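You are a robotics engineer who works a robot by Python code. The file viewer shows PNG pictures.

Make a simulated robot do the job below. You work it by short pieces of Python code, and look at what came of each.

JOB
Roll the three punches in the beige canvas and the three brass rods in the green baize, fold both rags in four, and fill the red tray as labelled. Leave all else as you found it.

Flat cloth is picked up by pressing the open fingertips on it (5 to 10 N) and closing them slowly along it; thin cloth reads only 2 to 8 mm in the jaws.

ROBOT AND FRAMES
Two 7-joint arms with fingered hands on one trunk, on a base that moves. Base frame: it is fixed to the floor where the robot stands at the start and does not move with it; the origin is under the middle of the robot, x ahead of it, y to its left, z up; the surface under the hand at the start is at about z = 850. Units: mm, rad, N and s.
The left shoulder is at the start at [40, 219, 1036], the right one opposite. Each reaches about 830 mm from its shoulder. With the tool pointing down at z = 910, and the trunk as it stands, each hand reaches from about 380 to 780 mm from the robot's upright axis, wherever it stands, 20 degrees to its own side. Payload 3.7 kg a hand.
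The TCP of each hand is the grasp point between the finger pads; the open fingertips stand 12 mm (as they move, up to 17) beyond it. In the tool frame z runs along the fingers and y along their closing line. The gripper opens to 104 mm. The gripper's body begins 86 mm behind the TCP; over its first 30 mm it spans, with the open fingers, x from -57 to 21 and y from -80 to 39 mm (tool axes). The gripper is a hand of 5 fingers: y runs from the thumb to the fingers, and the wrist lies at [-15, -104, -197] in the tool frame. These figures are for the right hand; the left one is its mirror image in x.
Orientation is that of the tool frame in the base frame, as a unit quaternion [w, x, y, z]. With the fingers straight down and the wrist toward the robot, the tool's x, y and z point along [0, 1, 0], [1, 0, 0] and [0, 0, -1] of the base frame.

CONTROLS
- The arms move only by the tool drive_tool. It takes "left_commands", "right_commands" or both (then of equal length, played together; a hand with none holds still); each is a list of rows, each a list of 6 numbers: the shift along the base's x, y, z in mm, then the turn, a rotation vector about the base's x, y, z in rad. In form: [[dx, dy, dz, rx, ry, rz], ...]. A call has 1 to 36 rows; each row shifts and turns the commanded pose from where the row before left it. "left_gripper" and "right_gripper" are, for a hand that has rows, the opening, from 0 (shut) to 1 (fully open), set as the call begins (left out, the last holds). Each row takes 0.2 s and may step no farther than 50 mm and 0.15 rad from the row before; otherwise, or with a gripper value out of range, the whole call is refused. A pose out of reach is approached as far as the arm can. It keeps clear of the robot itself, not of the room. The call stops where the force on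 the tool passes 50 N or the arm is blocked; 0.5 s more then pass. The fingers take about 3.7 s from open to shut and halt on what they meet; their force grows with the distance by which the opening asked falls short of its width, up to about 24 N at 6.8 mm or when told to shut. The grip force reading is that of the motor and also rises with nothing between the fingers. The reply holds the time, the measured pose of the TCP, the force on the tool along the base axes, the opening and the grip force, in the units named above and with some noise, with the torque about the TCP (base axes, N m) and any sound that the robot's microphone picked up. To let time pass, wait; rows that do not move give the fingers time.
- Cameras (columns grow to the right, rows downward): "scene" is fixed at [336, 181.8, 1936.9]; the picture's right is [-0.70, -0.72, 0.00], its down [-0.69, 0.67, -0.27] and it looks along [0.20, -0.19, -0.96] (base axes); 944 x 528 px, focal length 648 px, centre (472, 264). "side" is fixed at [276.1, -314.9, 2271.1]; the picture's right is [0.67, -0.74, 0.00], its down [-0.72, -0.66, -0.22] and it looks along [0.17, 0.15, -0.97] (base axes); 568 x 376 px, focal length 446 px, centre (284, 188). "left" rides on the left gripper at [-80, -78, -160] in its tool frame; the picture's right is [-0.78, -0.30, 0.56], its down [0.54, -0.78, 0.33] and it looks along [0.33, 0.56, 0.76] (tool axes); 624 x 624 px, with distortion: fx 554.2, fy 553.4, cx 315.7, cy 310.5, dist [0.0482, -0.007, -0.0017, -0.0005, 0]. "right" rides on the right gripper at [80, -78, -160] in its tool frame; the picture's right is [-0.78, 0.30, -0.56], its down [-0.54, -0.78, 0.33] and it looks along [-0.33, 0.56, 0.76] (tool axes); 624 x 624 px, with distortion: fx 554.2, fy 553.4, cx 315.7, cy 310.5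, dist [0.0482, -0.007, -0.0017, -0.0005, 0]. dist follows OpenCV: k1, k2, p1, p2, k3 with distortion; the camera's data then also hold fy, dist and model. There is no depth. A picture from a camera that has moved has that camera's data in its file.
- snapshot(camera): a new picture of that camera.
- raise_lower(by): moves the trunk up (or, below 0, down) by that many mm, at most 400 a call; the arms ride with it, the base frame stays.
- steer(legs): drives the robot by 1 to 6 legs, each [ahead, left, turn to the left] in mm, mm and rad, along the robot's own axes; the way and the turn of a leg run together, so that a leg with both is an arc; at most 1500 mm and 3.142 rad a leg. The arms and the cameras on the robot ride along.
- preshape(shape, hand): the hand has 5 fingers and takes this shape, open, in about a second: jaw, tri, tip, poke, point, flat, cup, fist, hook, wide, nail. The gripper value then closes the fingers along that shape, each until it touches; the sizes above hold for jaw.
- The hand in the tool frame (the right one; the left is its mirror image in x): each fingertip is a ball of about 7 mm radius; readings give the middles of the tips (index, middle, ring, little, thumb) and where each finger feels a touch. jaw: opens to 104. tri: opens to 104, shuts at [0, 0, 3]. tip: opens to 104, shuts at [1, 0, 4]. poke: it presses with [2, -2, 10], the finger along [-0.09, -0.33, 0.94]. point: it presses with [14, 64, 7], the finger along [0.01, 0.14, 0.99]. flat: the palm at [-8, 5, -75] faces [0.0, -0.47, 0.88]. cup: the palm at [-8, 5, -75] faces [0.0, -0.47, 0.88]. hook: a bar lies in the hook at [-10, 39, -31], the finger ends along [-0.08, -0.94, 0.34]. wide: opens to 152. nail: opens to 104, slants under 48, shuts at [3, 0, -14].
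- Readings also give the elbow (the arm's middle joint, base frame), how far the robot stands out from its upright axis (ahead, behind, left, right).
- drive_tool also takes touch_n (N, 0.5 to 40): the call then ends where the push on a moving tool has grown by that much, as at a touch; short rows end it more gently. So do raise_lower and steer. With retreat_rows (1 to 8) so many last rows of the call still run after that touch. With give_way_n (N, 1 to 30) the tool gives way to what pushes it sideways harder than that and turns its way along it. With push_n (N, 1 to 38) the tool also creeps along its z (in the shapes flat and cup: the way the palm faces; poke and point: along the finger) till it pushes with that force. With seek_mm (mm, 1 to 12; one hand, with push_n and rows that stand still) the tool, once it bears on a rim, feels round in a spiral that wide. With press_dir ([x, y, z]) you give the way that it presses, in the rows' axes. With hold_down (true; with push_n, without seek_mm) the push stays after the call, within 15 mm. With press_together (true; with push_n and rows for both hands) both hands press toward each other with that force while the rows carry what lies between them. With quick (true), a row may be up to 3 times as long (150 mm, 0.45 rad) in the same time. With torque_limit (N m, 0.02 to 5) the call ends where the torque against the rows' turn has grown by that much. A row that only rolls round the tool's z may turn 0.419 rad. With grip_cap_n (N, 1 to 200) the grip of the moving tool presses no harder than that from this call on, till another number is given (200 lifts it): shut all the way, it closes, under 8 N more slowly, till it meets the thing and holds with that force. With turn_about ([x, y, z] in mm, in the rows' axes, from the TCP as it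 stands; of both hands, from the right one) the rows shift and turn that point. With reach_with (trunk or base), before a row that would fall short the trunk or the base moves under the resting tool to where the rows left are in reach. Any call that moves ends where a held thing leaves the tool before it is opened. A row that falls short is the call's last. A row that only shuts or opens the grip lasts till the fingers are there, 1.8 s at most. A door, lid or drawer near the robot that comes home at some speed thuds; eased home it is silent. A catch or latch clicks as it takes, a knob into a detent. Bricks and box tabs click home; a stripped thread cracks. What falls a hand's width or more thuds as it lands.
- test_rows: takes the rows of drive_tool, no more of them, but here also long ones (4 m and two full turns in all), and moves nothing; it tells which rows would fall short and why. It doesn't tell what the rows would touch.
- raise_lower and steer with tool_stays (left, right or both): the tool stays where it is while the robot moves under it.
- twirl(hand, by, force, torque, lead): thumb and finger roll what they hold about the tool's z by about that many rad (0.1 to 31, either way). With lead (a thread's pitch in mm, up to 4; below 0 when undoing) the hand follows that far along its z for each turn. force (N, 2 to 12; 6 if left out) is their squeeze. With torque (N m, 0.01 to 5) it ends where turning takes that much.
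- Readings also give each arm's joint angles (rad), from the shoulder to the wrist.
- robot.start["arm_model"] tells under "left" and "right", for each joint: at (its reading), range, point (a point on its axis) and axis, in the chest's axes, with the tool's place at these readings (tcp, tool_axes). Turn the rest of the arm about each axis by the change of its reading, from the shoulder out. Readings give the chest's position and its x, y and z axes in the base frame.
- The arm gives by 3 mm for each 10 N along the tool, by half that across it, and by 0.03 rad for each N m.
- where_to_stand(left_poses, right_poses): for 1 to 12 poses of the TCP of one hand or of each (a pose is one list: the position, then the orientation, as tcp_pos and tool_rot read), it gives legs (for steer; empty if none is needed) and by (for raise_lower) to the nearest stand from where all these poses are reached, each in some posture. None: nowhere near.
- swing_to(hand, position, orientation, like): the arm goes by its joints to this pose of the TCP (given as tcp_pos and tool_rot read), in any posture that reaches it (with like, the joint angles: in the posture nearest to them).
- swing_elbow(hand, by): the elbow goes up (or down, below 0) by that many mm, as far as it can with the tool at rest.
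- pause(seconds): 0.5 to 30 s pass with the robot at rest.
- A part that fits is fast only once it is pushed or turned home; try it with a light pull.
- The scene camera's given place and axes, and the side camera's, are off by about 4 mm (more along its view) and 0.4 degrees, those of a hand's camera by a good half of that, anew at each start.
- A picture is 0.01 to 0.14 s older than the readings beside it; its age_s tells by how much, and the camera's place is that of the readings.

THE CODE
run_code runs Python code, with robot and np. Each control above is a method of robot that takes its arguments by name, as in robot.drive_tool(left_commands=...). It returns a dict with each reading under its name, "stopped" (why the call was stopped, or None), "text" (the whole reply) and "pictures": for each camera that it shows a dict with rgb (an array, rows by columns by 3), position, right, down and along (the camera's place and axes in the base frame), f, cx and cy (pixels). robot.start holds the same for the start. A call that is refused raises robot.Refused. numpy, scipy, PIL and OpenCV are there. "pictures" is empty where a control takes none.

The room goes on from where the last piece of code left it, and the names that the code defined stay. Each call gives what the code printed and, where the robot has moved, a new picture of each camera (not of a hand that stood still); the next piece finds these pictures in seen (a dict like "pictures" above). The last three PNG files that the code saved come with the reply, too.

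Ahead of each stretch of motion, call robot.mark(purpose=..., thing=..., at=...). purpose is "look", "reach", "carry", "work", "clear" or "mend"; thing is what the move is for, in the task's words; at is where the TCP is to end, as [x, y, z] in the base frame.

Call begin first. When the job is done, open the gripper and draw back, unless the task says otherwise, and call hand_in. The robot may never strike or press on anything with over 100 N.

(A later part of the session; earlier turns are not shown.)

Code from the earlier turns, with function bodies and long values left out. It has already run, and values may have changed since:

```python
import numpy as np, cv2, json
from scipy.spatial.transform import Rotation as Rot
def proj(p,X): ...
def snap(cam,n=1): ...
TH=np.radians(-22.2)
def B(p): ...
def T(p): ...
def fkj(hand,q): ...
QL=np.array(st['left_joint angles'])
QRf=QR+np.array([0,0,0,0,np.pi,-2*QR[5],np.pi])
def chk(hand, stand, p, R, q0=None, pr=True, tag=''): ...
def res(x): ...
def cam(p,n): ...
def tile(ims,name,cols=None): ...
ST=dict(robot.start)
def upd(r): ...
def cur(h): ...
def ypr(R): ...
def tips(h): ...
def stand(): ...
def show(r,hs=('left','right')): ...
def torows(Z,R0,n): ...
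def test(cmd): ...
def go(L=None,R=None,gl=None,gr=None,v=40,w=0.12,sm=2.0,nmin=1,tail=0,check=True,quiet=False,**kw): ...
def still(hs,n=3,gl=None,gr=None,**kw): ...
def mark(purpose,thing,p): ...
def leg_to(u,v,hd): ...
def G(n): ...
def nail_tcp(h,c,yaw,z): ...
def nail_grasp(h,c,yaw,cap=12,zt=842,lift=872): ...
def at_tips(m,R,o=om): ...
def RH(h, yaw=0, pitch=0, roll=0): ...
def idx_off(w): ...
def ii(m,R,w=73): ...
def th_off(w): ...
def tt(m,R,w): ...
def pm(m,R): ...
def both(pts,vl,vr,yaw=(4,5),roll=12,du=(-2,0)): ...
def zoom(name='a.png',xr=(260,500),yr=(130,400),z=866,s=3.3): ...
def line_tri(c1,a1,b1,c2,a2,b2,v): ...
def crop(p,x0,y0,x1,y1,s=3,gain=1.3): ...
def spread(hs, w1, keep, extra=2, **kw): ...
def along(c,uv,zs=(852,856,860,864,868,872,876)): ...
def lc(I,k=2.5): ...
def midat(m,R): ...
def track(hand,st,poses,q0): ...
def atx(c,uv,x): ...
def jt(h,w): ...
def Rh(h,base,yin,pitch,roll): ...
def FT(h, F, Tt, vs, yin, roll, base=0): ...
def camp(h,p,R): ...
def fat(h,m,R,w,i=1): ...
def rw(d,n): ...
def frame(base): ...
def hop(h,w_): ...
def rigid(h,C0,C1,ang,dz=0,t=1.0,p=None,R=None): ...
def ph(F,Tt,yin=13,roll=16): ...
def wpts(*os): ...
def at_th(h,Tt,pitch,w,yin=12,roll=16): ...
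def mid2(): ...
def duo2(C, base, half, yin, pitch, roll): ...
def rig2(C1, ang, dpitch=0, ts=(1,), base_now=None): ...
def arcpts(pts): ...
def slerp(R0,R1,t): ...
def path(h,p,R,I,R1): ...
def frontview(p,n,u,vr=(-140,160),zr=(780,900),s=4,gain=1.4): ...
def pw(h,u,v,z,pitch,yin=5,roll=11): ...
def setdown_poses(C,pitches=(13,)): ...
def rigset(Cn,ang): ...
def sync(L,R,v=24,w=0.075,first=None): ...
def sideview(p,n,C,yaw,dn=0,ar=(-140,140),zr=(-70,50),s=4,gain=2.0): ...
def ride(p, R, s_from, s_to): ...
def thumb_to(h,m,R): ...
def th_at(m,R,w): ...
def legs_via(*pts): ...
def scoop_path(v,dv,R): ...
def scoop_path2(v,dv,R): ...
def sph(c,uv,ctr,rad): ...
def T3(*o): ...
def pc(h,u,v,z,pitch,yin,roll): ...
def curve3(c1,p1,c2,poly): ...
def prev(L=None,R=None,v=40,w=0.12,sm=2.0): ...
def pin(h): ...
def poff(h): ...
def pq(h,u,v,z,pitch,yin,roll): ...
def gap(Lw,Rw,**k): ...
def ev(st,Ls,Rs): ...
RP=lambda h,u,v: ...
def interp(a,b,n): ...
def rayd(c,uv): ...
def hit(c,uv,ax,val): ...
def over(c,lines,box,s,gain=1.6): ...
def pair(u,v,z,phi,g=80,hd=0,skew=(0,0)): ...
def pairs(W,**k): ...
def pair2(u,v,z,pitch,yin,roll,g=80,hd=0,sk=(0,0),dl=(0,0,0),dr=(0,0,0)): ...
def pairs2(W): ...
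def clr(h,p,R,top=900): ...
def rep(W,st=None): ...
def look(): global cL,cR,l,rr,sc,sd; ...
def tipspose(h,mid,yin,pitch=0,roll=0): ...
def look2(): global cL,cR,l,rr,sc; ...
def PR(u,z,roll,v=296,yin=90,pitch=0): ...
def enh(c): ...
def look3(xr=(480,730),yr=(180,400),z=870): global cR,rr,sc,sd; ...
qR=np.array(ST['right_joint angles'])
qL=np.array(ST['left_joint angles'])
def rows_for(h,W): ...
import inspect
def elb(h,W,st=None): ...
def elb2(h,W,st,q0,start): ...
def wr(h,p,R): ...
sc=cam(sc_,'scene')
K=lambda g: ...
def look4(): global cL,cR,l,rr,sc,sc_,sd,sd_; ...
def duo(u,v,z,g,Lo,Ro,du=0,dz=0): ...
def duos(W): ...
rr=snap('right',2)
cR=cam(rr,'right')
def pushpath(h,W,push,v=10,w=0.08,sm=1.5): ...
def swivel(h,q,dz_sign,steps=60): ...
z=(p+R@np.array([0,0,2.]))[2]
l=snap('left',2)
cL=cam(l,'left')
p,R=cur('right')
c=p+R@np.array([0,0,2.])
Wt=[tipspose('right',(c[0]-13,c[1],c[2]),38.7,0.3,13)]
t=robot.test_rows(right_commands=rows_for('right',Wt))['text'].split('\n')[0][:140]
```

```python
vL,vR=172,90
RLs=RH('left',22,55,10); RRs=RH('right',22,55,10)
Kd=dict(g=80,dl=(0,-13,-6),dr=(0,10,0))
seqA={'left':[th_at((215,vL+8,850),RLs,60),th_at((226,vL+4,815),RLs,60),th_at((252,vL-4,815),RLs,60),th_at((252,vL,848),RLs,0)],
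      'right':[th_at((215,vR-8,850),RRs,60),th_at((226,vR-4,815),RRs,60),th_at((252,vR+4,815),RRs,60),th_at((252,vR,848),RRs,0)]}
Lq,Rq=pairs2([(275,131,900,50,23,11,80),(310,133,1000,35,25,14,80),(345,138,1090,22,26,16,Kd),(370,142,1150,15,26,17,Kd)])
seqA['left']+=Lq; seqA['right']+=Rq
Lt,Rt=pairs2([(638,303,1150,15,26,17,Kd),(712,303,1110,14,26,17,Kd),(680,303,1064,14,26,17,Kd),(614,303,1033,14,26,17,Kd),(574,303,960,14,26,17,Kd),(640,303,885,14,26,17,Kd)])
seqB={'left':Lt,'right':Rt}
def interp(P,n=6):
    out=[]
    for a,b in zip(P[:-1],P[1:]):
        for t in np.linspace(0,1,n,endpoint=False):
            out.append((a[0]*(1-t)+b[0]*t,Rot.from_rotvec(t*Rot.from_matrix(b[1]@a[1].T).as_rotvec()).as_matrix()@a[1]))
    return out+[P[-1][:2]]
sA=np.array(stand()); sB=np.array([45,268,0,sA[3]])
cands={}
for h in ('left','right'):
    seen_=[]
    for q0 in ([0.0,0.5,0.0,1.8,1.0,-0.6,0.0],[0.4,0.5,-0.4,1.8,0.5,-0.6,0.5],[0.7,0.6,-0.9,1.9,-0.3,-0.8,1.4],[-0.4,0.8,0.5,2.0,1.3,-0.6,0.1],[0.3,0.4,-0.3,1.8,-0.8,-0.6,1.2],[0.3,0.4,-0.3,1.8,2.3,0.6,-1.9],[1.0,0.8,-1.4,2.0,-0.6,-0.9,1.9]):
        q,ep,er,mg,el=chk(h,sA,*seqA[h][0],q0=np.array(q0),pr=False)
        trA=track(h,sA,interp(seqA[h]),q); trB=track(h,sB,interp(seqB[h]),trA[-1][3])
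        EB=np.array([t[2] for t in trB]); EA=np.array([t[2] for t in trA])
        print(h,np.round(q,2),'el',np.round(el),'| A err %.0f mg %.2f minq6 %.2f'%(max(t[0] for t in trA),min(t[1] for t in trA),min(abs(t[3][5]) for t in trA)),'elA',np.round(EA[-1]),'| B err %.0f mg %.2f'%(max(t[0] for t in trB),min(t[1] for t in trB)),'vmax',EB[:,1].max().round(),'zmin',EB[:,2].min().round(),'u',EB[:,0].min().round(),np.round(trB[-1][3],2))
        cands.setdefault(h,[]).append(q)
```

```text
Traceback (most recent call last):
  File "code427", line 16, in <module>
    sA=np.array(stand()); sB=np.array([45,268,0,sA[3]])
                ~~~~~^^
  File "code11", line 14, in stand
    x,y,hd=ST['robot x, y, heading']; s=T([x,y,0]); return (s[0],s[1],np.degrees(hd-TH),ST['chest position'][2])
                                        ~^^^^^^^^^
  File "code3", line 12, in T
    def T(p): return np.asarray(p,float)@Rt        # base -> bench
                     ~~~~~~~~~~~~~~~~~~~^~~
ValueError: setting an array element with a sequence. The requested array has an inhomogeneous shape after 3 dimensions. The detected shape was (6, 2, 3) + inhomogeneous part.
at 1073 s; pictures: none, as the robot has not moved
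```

```python
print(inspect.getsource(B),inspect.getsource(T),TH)
Rt=Rot.from_euler('z',TH).as_matrix()
print(stand(),cur('right')[0],B(cur('right')[0]),ST['right_tcp_pos'])
sA=np.array(stand()); sB=np.array([45,268,0,sA[3]])
cands={}
for h in ('left','right'):
    for q0 in ([0.0,0.5,0.0,1.8,1.0,-0.6,0.0],[0.4,0.5,-0.4,1.8,0.5,-0.6,0.5],[0.7,0.6,-0.9,1.9,-0.3,-0.8,1.4],[-0.4,0.8,0.5,2.0,1.3,-0.6,0.1],[0.3,0.4,-0.3,1.8,-0.8,-0.6,1.2],[0.3,0.4,-0.3,1.8,2.3,0.6,-1.9],[1.0,0.8,-1.4,2.0,-0.6,-0.9,1.9]):
        q,ep,er,mg,el=chk(h,sA,*seqA[h][0],q0=np.array(q0),pr=False)
        trA=track(h,sA,interp(seqA[h]),q); trB=track(h,sB,interp(seqB[h]),trA[-1][3])
        EB=np.array([t[2] for t in trB]); EA=np.array([t[2] for t in trA])
        print(h,np.round(q,2),'el',np.round(el),'| A err %.0f mg %.2f minq6 %.2f'%(max(t[0] for t in trA),min(t[1] for t in trA),min(abs(t[3][5]) for t in trA)),'elA',np.round(EA[-1]),'| B err %.0f mg %.2f'%(max(t[0] for t in trB),min(t[1] for t in trB)),'vmax',EB[:,1].max().round(),'zmin',EB[:,2].min().round(),'u',EB[:,0].min().round(),np.round(trB[-1][3],2))
        cands.setdefault(h,[]).append(q)
```

```text
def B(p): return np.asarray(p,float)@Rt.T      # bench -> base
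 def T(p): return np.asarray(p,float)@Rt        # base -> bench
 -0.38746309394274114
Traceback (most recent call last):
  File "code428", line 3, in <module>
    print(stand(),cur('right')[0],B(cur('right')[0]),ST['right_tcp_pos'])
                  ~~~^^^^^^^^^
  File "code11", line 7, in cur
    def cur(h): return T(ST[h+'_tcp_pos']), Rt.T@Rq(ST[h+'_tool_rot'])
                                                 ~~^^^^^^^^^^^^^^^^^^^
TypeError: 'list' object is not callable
at 1073 s; pictures: none, as the robot has not moved
```

```python
def Rq(q): return Rot.from_quat([q[1],q[2],q[3],q[0]]).as_matrix()
print(stand(),cur('right')[0],ypr(cur('right')[1]),ypr(cur('left')[1]),B(cur('right')[0]),ST['right_tcp_pos'])
# make sure no other helper got shadowed
import types
names=set()
for f in list(globals().values()):
    if isinstance(f,types.FunctionType) and f.__code__.co_filename.startswith('code'): names|=set(f.__code__.co_names)
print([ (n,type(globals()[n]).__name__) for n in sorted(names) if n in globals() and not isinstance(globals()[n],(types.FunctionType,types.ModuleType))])
sA=np.array(stand()); sB=np.array([45,268,0,sA[3]])
cands={}
for h in ('left','right'):
    for q0 in ([0.0,0.5,0.0,1.8,1.0,-0.6,0.0],[0.4,0.5,-0.4,1.8,0.5,-0.6,0.5],[0.7,0.6,-0.9,1.9,-0.3,-0.8,1.4],[-0.4,0.8,0.5,2.0,1.3,-0.6,0.1],[0.3,0.4,-0.3,1.8,-0.8,-0.6,1.2],[0.3,0.4,-0.3,1.8,2.3,0.6,-1.9],[1.0,0.8,-1.4,2.0,-0.6,-0.9,1.9]):
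        q,ep,er,mg,el=chk(h,sA,*seqA[h][0],q0=np.array(q0),pr=False)
        trA=track(h,sA,interp(seqA[h]),q); trB=track(h,sB,interp(seqB[h]),trA[-1][3])
        EB=np.array([t[2] for t in trB]); EA=np.array([t[2] for t in trA])
        print(h,np.round(q,2),'el',np.round(el),'| A err %.0f mg %.2f minq6 %.2f'%(max(t[0] for t in trA),min(t[1] for t in trA),min(abs(t[3][5]) for t in trA)),'elA',np.round(EA[-1]),'| B err %.0f mg %.2f'%(max(t[0] for t in trB),min(t[1] for t in trB)),'vmax',EB[:,1].max().round(),'zmin',EB[:,2].min().round(),'u',EB[:,0].min().round(),np.round(trB[-1][3],2))
        cands.setdefault(h,[]).append(q)
```

```text
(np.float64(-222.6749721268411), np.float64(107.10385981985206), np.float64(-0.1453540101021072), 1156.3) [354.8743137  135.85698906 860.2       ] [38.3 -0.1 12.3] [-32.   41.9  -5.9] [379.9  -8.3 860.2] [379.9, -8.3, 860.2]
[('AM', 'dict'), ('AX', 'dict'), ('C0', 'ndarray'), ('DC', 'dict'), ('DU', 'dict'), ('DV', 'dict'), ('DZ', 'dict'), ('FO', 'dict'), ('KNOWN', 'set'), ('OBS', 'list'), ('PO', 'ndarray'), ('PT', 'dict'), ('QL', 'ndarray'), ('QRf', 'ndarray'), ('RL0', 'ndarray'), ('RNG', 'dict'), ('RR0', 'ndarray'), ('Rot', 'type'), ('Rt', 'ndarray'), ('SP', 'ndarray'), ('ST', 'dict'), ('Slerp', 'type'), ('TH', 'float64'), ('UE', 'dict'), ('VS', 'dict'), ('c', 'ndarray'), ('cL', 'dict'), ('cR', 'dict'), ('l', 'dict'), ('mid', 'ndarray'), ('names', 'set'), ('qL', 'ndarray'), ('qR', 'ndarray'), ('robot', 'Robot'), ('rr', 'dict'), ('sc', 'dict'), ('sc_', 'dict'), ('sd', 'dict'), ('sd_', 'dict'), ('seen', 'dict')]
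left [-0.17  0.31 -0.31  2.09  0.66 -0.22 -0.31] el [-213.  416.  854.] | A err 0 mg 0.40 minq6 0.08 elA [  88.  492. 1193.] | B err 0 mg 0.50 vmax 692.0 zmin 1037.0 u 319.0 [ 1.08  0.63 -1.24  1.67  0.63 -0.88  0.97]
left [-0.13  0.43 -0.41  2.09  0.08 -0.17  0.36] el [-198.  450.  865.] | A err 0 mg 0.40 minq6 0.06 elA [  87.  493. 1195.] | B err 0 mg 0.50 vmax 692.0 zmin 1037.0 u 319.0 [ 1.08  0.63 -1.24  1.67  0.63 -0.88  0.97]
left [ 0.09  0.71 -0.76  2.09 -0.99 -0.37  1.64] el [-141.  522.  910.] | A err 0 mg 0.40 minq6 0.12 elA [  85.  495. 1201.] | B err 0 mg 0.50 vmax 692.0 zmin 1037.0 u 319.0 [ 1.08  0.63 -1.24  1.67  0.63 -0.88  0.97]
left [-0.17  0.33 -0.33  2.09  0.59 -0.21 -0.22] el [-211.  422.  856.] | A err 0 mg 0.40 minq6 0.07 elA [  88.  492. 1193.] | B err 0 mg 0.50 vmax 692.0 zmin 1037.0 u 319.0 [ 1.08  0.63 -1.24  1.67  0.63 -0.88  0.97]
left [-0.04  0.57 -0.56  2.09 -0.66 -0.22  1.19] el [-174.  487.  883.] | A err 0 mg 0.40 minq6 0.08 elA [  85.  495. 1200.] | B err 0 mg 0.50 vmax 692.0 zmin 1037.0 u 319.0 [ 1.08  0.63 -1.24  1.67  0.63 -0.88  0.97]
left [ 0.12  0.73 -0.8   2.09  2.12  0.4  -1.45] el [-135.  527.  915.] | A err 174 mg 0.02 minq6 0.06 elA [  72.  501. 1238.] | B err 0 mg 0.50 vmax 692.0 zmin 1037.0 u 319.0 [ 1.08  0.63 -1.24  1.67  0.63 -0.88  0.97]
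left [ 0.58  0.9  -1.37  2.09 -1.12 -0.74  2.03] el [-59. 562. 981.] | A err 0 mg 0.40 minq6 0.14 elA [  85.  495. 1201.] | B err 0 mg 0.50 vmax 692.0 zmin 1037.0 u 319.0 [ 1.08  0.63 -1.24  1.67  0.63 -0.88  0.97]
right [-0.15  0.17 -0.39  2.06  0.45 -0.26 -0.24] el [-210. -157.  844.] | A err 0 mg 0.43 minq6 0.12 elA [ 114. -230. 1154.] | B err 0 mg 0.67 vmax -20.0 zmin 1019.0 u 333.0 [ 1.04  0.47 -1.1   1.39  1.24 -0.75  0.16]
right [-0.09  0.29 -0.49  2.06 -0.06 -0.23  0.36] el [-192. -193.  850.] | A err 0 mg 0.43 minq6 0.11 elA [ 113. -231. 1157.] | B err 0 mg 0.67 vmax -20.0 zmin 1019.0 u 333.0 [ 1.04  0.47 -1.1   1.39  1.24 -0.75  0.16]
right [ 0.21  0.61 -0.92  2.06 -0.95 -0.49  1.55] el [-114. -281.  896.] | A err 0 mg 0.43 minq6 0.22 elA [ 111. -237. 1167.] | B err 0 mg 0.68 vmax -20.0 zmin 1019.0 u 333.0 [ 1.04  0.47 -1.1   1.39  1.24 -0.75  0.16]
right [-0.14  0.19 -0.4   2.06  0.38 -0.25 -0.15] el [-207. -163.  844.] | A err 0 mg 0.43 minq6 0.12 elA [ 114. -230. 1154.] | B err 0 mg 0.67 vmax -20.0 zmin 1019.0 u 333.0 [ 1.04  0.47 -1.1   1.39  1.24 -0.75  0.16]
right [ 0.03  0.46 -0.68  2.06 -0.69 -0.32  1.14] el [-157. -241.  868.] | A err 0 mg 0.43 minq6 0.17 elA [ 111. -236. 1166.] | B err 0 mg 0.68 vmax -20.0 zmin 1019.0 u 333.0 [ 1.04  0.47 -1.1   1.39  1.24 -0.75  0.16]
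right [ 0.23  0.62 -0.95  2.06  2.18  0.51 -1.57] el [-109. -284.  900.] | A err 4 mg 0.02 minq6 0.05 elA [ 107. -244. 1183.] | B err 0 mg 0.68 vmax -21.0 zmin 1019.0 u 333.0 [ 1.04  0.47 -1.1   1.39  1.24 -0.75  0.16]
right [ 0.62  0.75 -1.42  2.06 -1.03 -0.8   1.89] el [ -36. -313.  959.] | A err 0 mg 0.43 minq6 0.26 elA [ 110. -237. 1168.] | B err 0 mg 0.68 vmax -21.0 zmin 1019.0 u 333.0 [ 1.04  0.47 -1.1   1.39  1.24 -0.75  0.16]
at 1073 s; pictures: none, as the robot has not moved
```

```python
L_,R_=pairs2([(268,131,885,46,23,11,80),(285,131,940,30,24,13,80),(310,133,1010,18,25,15,80),(345,138,1090,14,26,16,Kd),(370,142,1150,12,26,17,Kd)])
seqA['left']=seqA['left'][:4]+L_; seqA['right']=seqA['right'][:4]+R_
for sBv in [(45,268),(45,220),(30,200),(0,200),(45,180)]:
  sB=np.array([*sBv,0,sA[3]])
  for h in ('left','right'):
    q=cands[h][-1]
    trA=track(h,sA,interp(seqA[h]),q); trB=track(h,sB,interp(seqB[h]),trA[-1][3])
    EB=np.array([t[2] for t in trB]); EA=np.array([t[2] for t in trA])
    print(sBv,h,'| A err %.0f mg %.2f minq6 %.2f'%(max(t[0] for t in trA),min(t[1] for t in trA),min(abs(t[3][5]) for t in trA)),'elA',np.round(EA[-1]),EA[:,1].max().round(),'| B err %.0f mg %.2f minq6 %.2f minq4 %.2f'%(max(t[0] for t in trB),min(t[1] for t in trB),min(abs(t[3][5]) for t in trB),min(t[3][3] for t in trB)),'vmax',EB[:,1].max().round(),'zmin',EB[:,2].min().round(),'u',EB[:,0].min().round())
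Wup=[tipspose('right',(356,135,876),40,0,15),tipspose('right',(352,115,925),48,4,18),tipspose('right',(335,85,965),55,10,20)]
print(robot.test_rows(right_commands=rows_for('right',Wup))['text'].split('\n')[0][:240])
```

```text
(45, 268) left | A err 0 mg 0.39 minq6 0.14 elA [  86.  490. 1213.] 559.0 | B err 0 mg 0.50 minq6 0.88 minq4 1.30 vmax 692.0 zmin 1037.0 u 319.0
(45, 268) right | A err 0 mg 0.42 minq6 0.26 elA [ 113. -229. 1176.] -229.0 | B err 0 mg 0.68 minq6 0.75 minq4 0.95 vmax -21.0 zmin 1019.0 u 333.0
(45, 220) left | A err 0 mg 0.39 minq6 0.14 elA [  86.  490. 1213.] 559.0 | B err 0 mg 0.49 minq6 0.82 minq4 1.32 vmax 675.0 zmin 1042.0 u 288.0
(45, 220) right | A err 0 mg 0.42 minq6 0.26 elA [ 113. -229. 1176.] -229.0 | B err 0 mg 0.57 minq6 0.73 minq4 0.88 vmax -36.0 zmin 1022.0 u 355.0
(30, 200) left | A err 0 mg 0.39 minq6 0.14 elA [  86.  490. 1213.] 559.0 | B err 0 mg 0.55 minq6 0.78 minq4 1.23 vmax 660.0 zmin 1043.0 u 266.0
(30, 200) right | A err 0 mg 0.42 minq6 0.26 elA [ 113. -229. 1176.] -229.0 | B err 0 mg 0.46 minq6 0.72 minq4 0.69 vmax -21.0 zmin 1027.0 u 351.0
(0, 200) left | A err 0 mg 0.39 minq6 0.14 elA [  86.  490. 1213.] 559.0 | B err 0 mg 0.67 minq6 0.76 minq4 1.03 vmax 646.0 zmin 1042.0 u 250.0
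(0, 200) right | A err 0 mg 0.42 minq6 0.26 elA [ 113. -229. 1176.] -229.0 | B err 11 mg 0.02 minq6 0.71 minq4 0.05 vmax 63.0 zmin 1035.0 u 327.0
(45, 180) left | A err 0 mg 0.39 minq6 0.14 elA [  86.  490. 1213.] 559.0 | B err 0 mg 0.49 minq6 0.77 minq4 1.31 vmax 656.0 zmin 1047.0 u 261.0
(45, 180) right | A err 0 mg 0.42 minq6 0.26 elA [ 113. -229. 1176.] -229.0 | B err 0 mg 0.47 minq6 0.71 minq4 0.79 vmax -44.0 zmin 1026.0 u 368.0
every row is in reach
at 1073 s; pictures: scene, side
```

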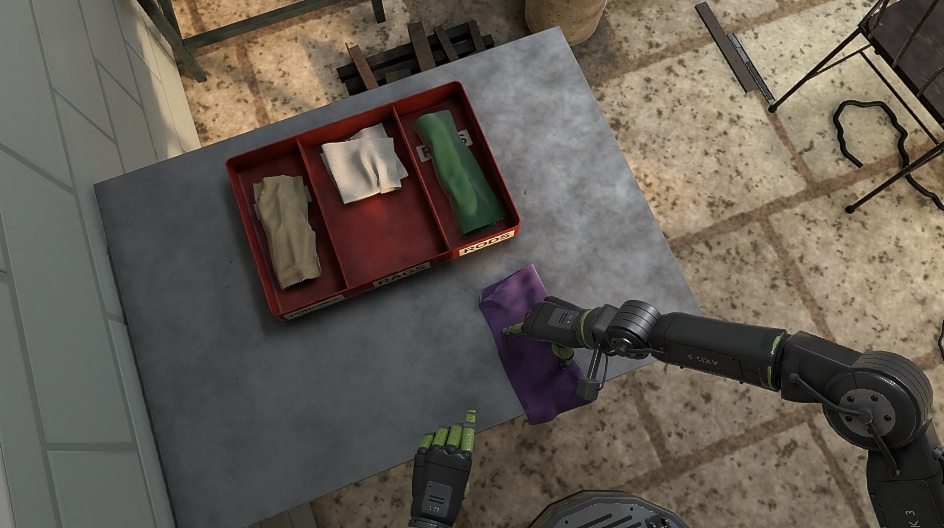

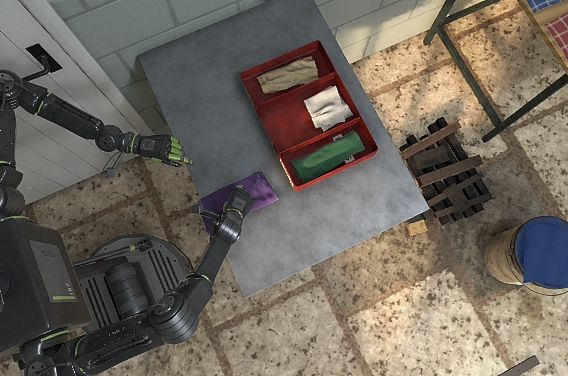

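```python
for t in track('left',sA,interp(seqA['left'],2),cands['left'][-1]): print(np.round(t[3],2),np.round(t[2]))
def quat(R):
    x,y,z,w=Rot.from_matrix(Rt@R).as_quat(); return [float(w),float(x),float(y),float(z)]
mark('clear','purple rag',(335,85,965))
r=go(R=Wup,gr=60/104,v=35)
readyR=(np.array([205,55,945.]),RH('right',22,48,10))
q,ep,er,mg,el=chk('right',stand(),*readyR,q0=cands['right'][-1])
qRready=q
```

```text
[ 0.48  0.88 -1.26  2.09 -1.12 -0.68  1.98] [-73. 559. 969.]
[ 0.38  0.83 -1.15  2.02 -1.19 -0.6   2.  ] [-86. 547. 949.]
[ 0.3   0.77 -1.06  1.95 -1.28 -0.53  2.04] [-99. 534. 931.]
[ 0.26  0.71 -0.96  1.92 -1.27 -0.45  1.99] [-104.  520.  917.]
[ 0.23  0.64 -0.87  1.88 -1.25 -0.36  1.93] [-108.  504.  904.]
[ 0.15  0.63 -0.79  1.92 -1.21 -0.32  1.86] [-125.  502.  898.]
[ 0.09  0.63 -0.72  1.95 -1.16 -0.28  1.78] [-140.  501.  895.]
[ 0.27  0.74 -0.87  2.02 -0.78 -0.4   1.57] [-102.  529.  925.]
[ 0.44  0.81 -0.99  2.07 -0.49 -0.48  1.45] [-71. 545. 954.]
[ 0.73  0.88 -1.15  2.12 -0.06 -0.6   1.3 ] [ -29.  559. 1002.]
[ 0.99  0.89 -1.25  2.11  0.35 -0.68  1.15] [   3.  561. 1046.]
[ 1.19  0.88 -1.28  2.05  0.7  -0.75  1.  ] [  25.  557. 1082.]
[ 1.35  0.83 -1.28  1.95  1.02 -0.84  0.85] [  44.  547. 1112.]
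[ 1.45  0.75 -1.26  1.9   1.02 -1.03  0.93] [  63.  529. 1135.]
[ 1.59  0.67 -1.28  1.81  1.04 -1.19  0.99] [  80.  507. 1168.]
[ 1.66  0.64 -1.28  1.7   1.15 -1.2   0.92] [  84.  499. 1188.]
[ 1.74  0.6  -1.29  1.58  1.24 -1.21  0.85] [  88.  489. 1208.]
t 1075.7 stopped None stand [-223.  107.   -0. 1156.] {"right joints allow a turn about the tool's z of": [0.524, -0.873]}
  right [335.4  84.8 964.2] ypr [55.1  9.9 20.5] F [-0.6  0.2  0.3] M [-0.06 -0.1  -0.08] w 58.8 gf 0.1 el [ 100. -245. 1204.] q [ 1.76  0.49 -2.02  1.3  -0.49  0.66  2.49]
 right err 0.0 0.00 q [ 0.7   0.93 -1.34  2.37 -0.57 -0.86  1.59] margin 0.14 j4 elbow [ -46. -354. 1003.]
at 1076 s; pictures: scene, right, side
```

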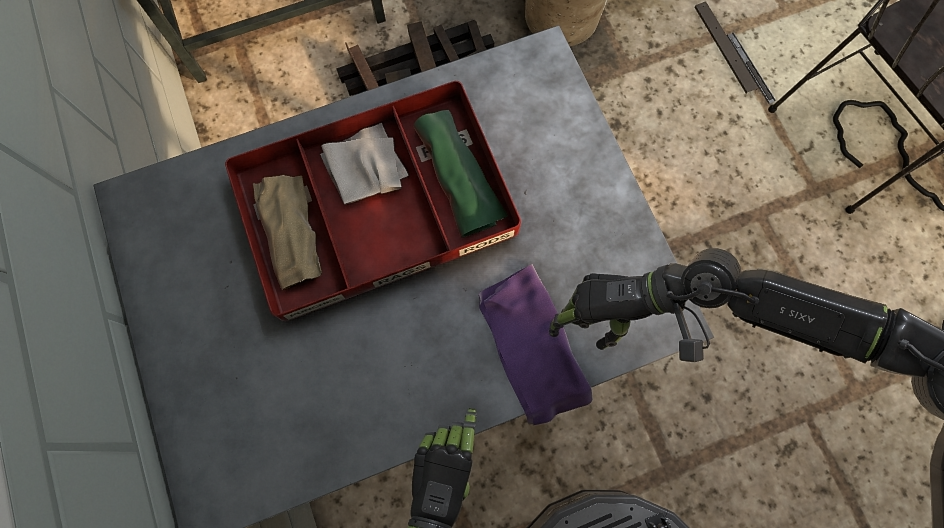

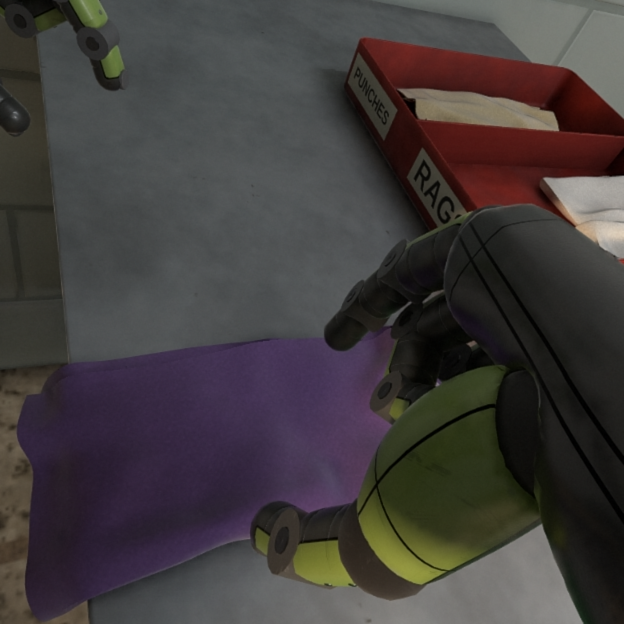

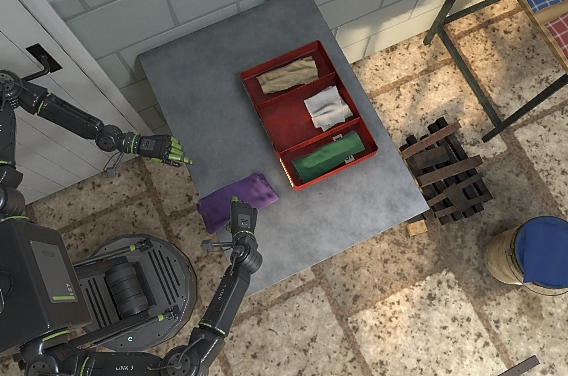

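```python
def jpath(h,q1):
    q0=np.array(ST[h+'_joint angles']); s=stand(); c0=np.array([s[0]+4,s[1],s[3]])
    for t in np.linspace(0,1,7):
        P,Rc,pts,_=fkj(h,q0*(1-t)+q1*t); print('  ',np.round(P+c0),'el',np.round(pts[3]+c0),'cam',np.round(camp(h,P+c0,Rc)))
jpath('right',qRready)
readyL=(np.array([215,200,945.]),RH('left',22,48,10))
qLready,ep,er,mg,el=chk('left',stand(),*readyL,q0=cands['left'][-1])
jpath('left',qLready)
print(np.linalg.norm(camp('left',*readyL)-camp('right',*readyR)))
```

```text
[337.  82. 967.] el [ 103. -247. 1205.] cam [ 259.    5. 1128.]
   [308. 118. 931.] el [  97. -266. 1156.] cam [ 216.   17. 1070.]
   [282. 140. 916.] el [  81. -285. 1111.] cam [ 169.   28. 1030.]
   [259. 145. 915.] el [  57. -304. 1071.] cam [ 124.   37. 1006.]
   [242. 132. 923.] el [  27. -321. 1040.] cam [ 84.  43. 996.]
   [225. 101. 934.] el [  -8. -338. 1016.] cam [ 49.  42. 995.]
   [205.  56. 945.] el [ -45. -354. 1003.] cam [  20.   36. 1002.]
 left err 0.0 0.00 q [ 0.68  1.08 -1.29  2.36 -0.62 -0.72  1.72] margin 0.15 j4 elbow [ -70.  596. 1031.]
   [266. 288. 955.] el [ -74.  625. 1147.] cam [  88.  324. 1026.]
   [210. 230. 936.] el [ -65.  621. 1132.] cam [  53.  311. 1021.]
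   [165. 204. 905.] el [ -59.  617. 1115.] cam [  30.  298. 1010.]
   [147. 197. 877.] el [ -56.  612. 1095.] cam [ 17. 280. 996.]
   [159. 198. 867.] el [ -57.  607. 1074.] cam [ 15. 258. 985.]
   [188. 198. 888.] el [ -62.  602. 1052.] cam [ 22. 236. 984.]
   [215. 201. 945.] el [ -71.  596. 1031.] cam [  29.  221. 1002.]
185.26377619803858
at 1076 s; pictures: none, as the robot has not moved
```

```python
mark('reach','purple rag',(258,131,855))
r=upd(robot.swing_to(hand='right',position=[float(x) for x in B(readyR[0])],orientation=quat(readyR[1]),like=[float(x) for x in qRready])); show(r,('right',))
try:
    r=upd(robot.swing_to(hand='left',position=[float(x) for x in B(readyL[0])],orientation=quat(readyL[1]),like=[float(x) for x in qLready])); show(r,('left',))
except robot.Refused as e: print('refused',e)
look4()
look3(xr=(200,520),yr=(-30,300),z=854)
```

```text
t 1078.4 stopped None stand [-223.  107.   -0. 1156.] {}
  right [204.3  54.6 944.8] ypr [22.  47.8 10.1] F [-0.2 -0.5  0.7] M [-0.05  0.04  0.03] w 58.8 gf 0.0 el [ -44. -356. 1011.] q [ 0.74  0.94 -1.38  2.37 -0.57 -0.86  1.62]
t 1083.0 stopped None stand [-223.  107.   -0. 1156.] {}
  left [214.8 199.9 944.4] ypr [-22.1  47.9 -10.2] F [-0.5 -0.9 -1.7] M [-0.09 -0.24  0.23] w 52.1 gf 0.0 el [ -80.  594. 1020.] q [ 0.61  1.06 -1.2   2.35 -0.57 -0.69  1.66]
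at 1083 s; pictures: scene, right, left, side, b.png, a.png
```

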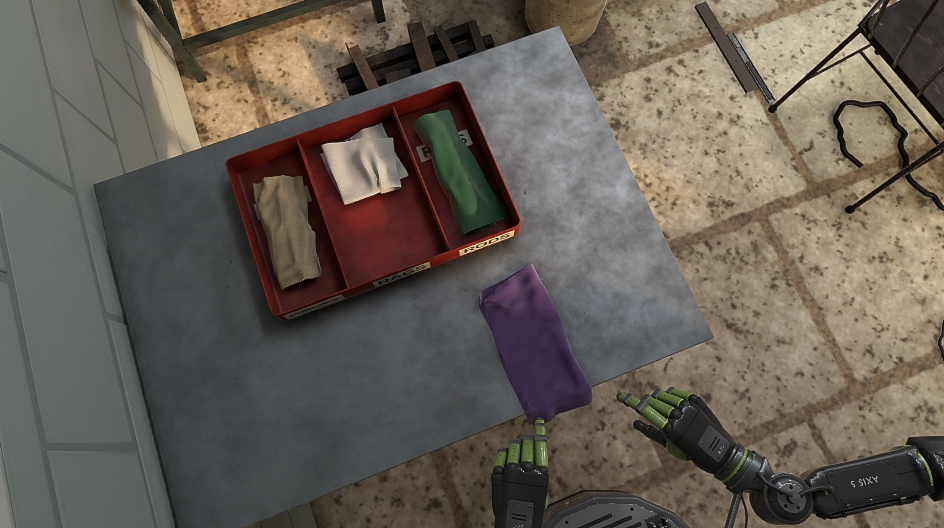

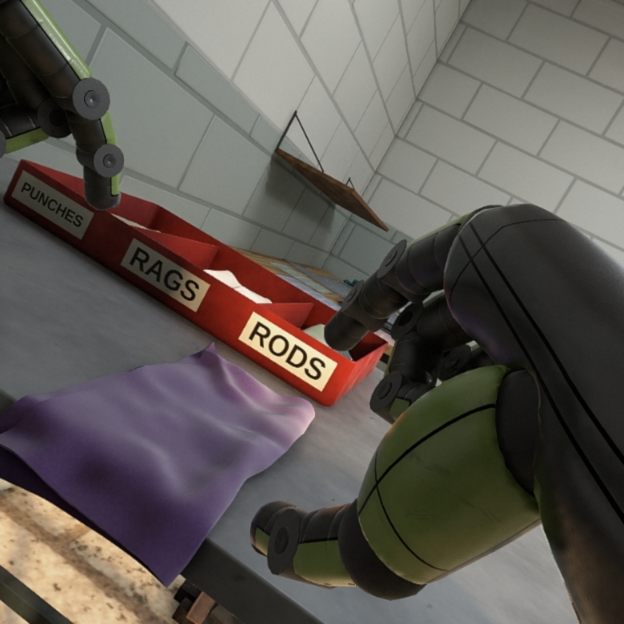

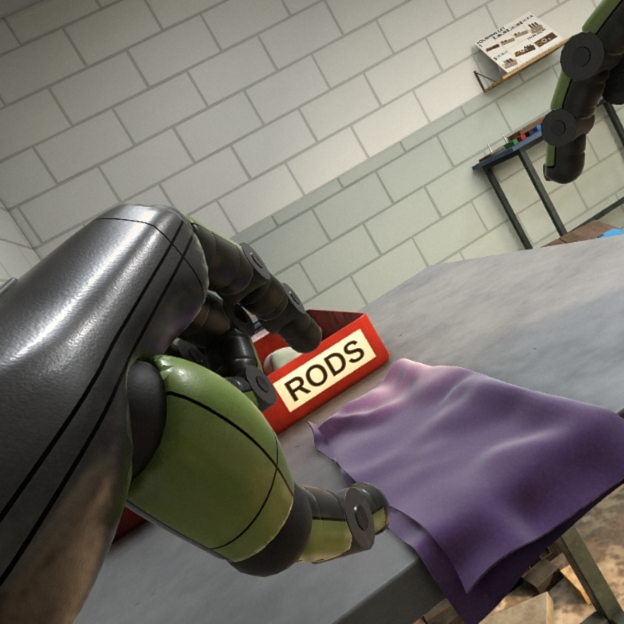

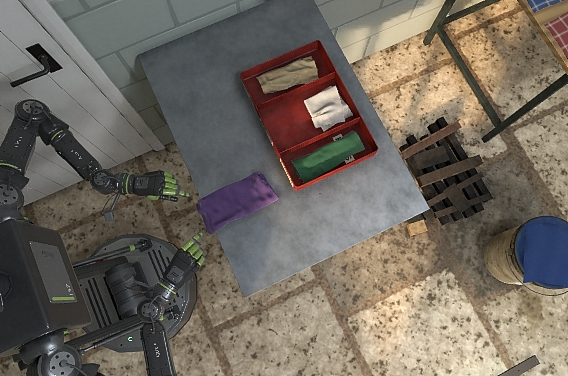

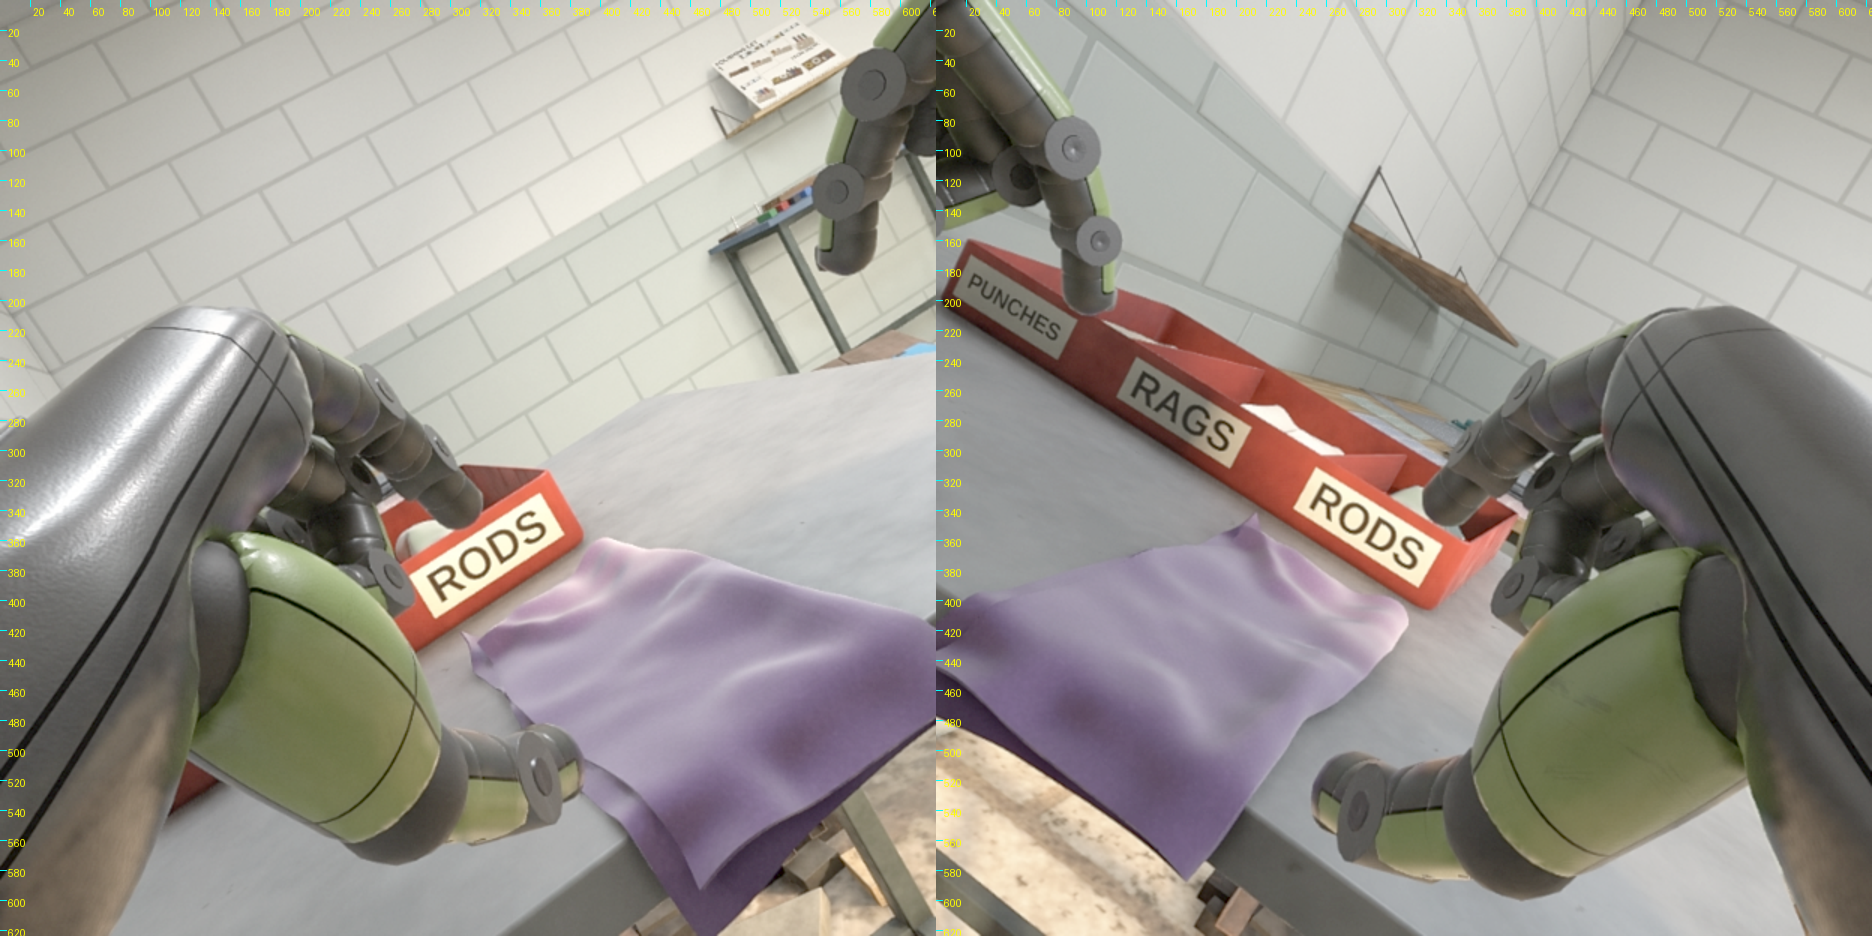

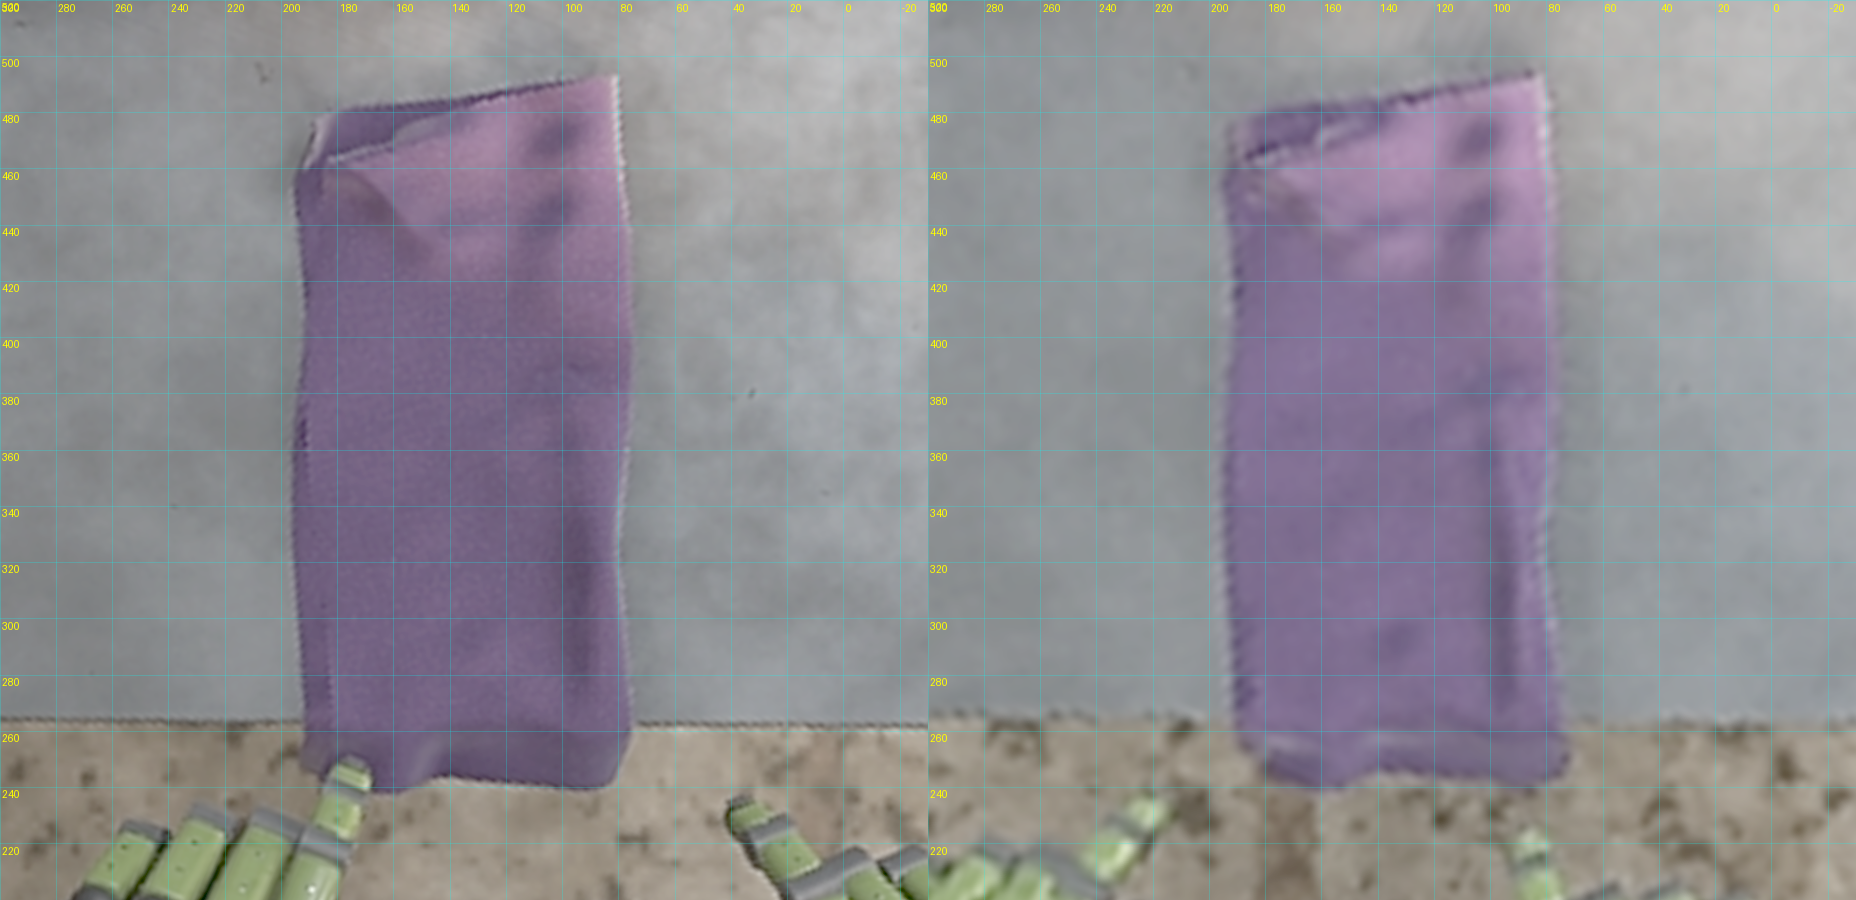

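```python
print('fold corner',T3((cR,(167,585)),(sc,proj(sc,np.array([240,83,854.])))))
for z in (845,840,835,830,825): print(z,'R fold',hit(cR,(167,585),2,z).round(1),'L top corner',hit(cL,(467,592),2,z).round(1),'L low',hit(cL,(472,630),2,z).round(1), 'sc fold',hit(sc,proj(sc,np.array([240,83,854.])),2,z).round(1))
print('bench edge R',hit(cR,(207,538),2,850).round(1),hit(cR,(330,618),2,850).round(1),'L',hit(cL,(416,560),2,850).round(1),hit(cL,(345,620),2,850).round(1))
tile([crop(l,330,440,624,624,3.2,2.2),crop(rr,0,420,340,624,2.8,2.2)],'b.png',2)
```

```text
fold corner (array([241.,  76., 833.]), [array([-7.4, -2. ]), array([ 1.5, -1.3])])
845 R fold [226.8  69.9 845. ] L top corner [232.2 186.1 845. ] L low [215.2 194.5 845. ] sc fold [240.   81.3 845. ]
840 R fold [233.4  71.1 840. ] L top corner [238.7 185.  840. ] L low [221.2 193.7 840. ] sc fold [240.   80.3 840. ]
835 R fold [240.   72.2 835. ] L top corner [245.2 183.9 835. ] L low [227.1 192.8 835. ] sc fold [239.9  79.3 835. ]
830 R fold [246.6  73.4 830. ] L top corner [251.7 182.8 830. ] L low [233.1 192.  830. ] sc fold [239.9  78.3 830. ]
825 R fold [253.3  74.5 825. ] L top corner [258.2 181.7 825. ] L low [239.  191.2 825. ] sc fold [239.9  77.3 825. ]
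bench edge R [261.6  70.7 850. ] [268.7   3.6 850. ] L [261.1 193.9 850. ] [257.3 233.6 850. ]
at 1083 s; pictures: b.png
```

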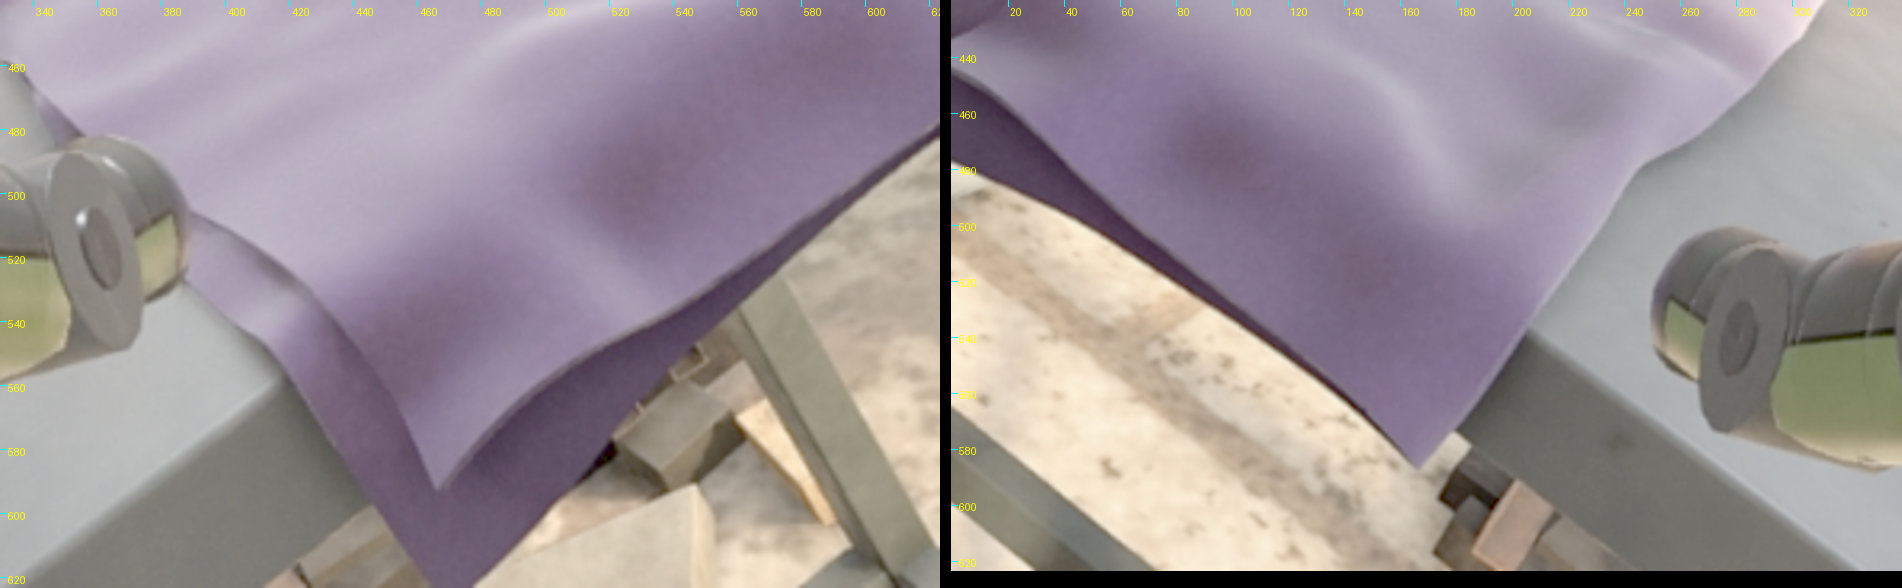

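```python
vL,vR=170,89
Lw=[th_at((212,vL+16,860),RH('left',22,52,10),68),th_at((222,vL+11,815),RLs,68),th_at((236,vL+6,805),RLs,68)]
Rw=[th_at((208,vR-18,860),RH('right',22,52,10),68),th_at((222,vR-11,819),RRs,68),th_at((236,vR-6,810),RRs,68)]
L,R=sync(Lw,Rw,v=25)
prev(L,R)
r=go(L=L,R=R,gl=68/104,gr=68/104)
print(tips('left').round(),tips('right').round())
look4()
```

```text
left err 0.0 margin 0.16 elbows [[-82, 593, 1017], [-89, 581, 991], [-106, 551, 946], [-144, 506, 898], [-165, 464, 871]]
right err 0.0 margin 0.14 elbows [[-48, -355, 1002], [-59, -342, 975], [-75, -314, 936], [-103, -283, 901], [-118, -257, 881]]
cam dist [187, 183, 172, 157, 143, 135, 129, 123, 120] tcp dist [145, 142, 130, 115, 101, 92, 85, 79, 76]
t 1084.8 stopped None stand [-223.  107.   -0. 1156.] {"left joints allow a turn about the tool's z of": [2.269, -2.443], "right joints allow a turn about the tool's z of": [2.269, -2.269]}
  left [257.4 167.7 840.4] ypr [-21.6  55.  -10.2] F [-0.7 -1.2 -2. ] M [-0.11 -0.28  0.31] w 67.2 gf 0.0 el [-85. 531. 934.] q [ 0.39  0.75 -1.13  1.89 -1.3  -0.55  2.1 ]
  right [257.7  91.9 845.1] ypr [22.1 55.  10. ] F [-0.6 -0.1  1. ] M [-0.1   0.08 -0.05] w 64.8 gf 0.0 el [ -42. -296.  940.] q [ 0.56  0.68 -1.35  1.88 -1.16 -0.71  2.01]
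[[282. 157. 872.]
 [227. 197. 862.]
 [229. 216. 864.]
 [229. 229. 865.]
 [237. 174. 805.]] [[282. 103. 876.]
 [227.  61. 868.]
 [228.  43. 869.]
 [229.  31. 870.]
 [238.  85. 810.]]
at 1085 s; pictures: scene, right, left, side, b.png
```

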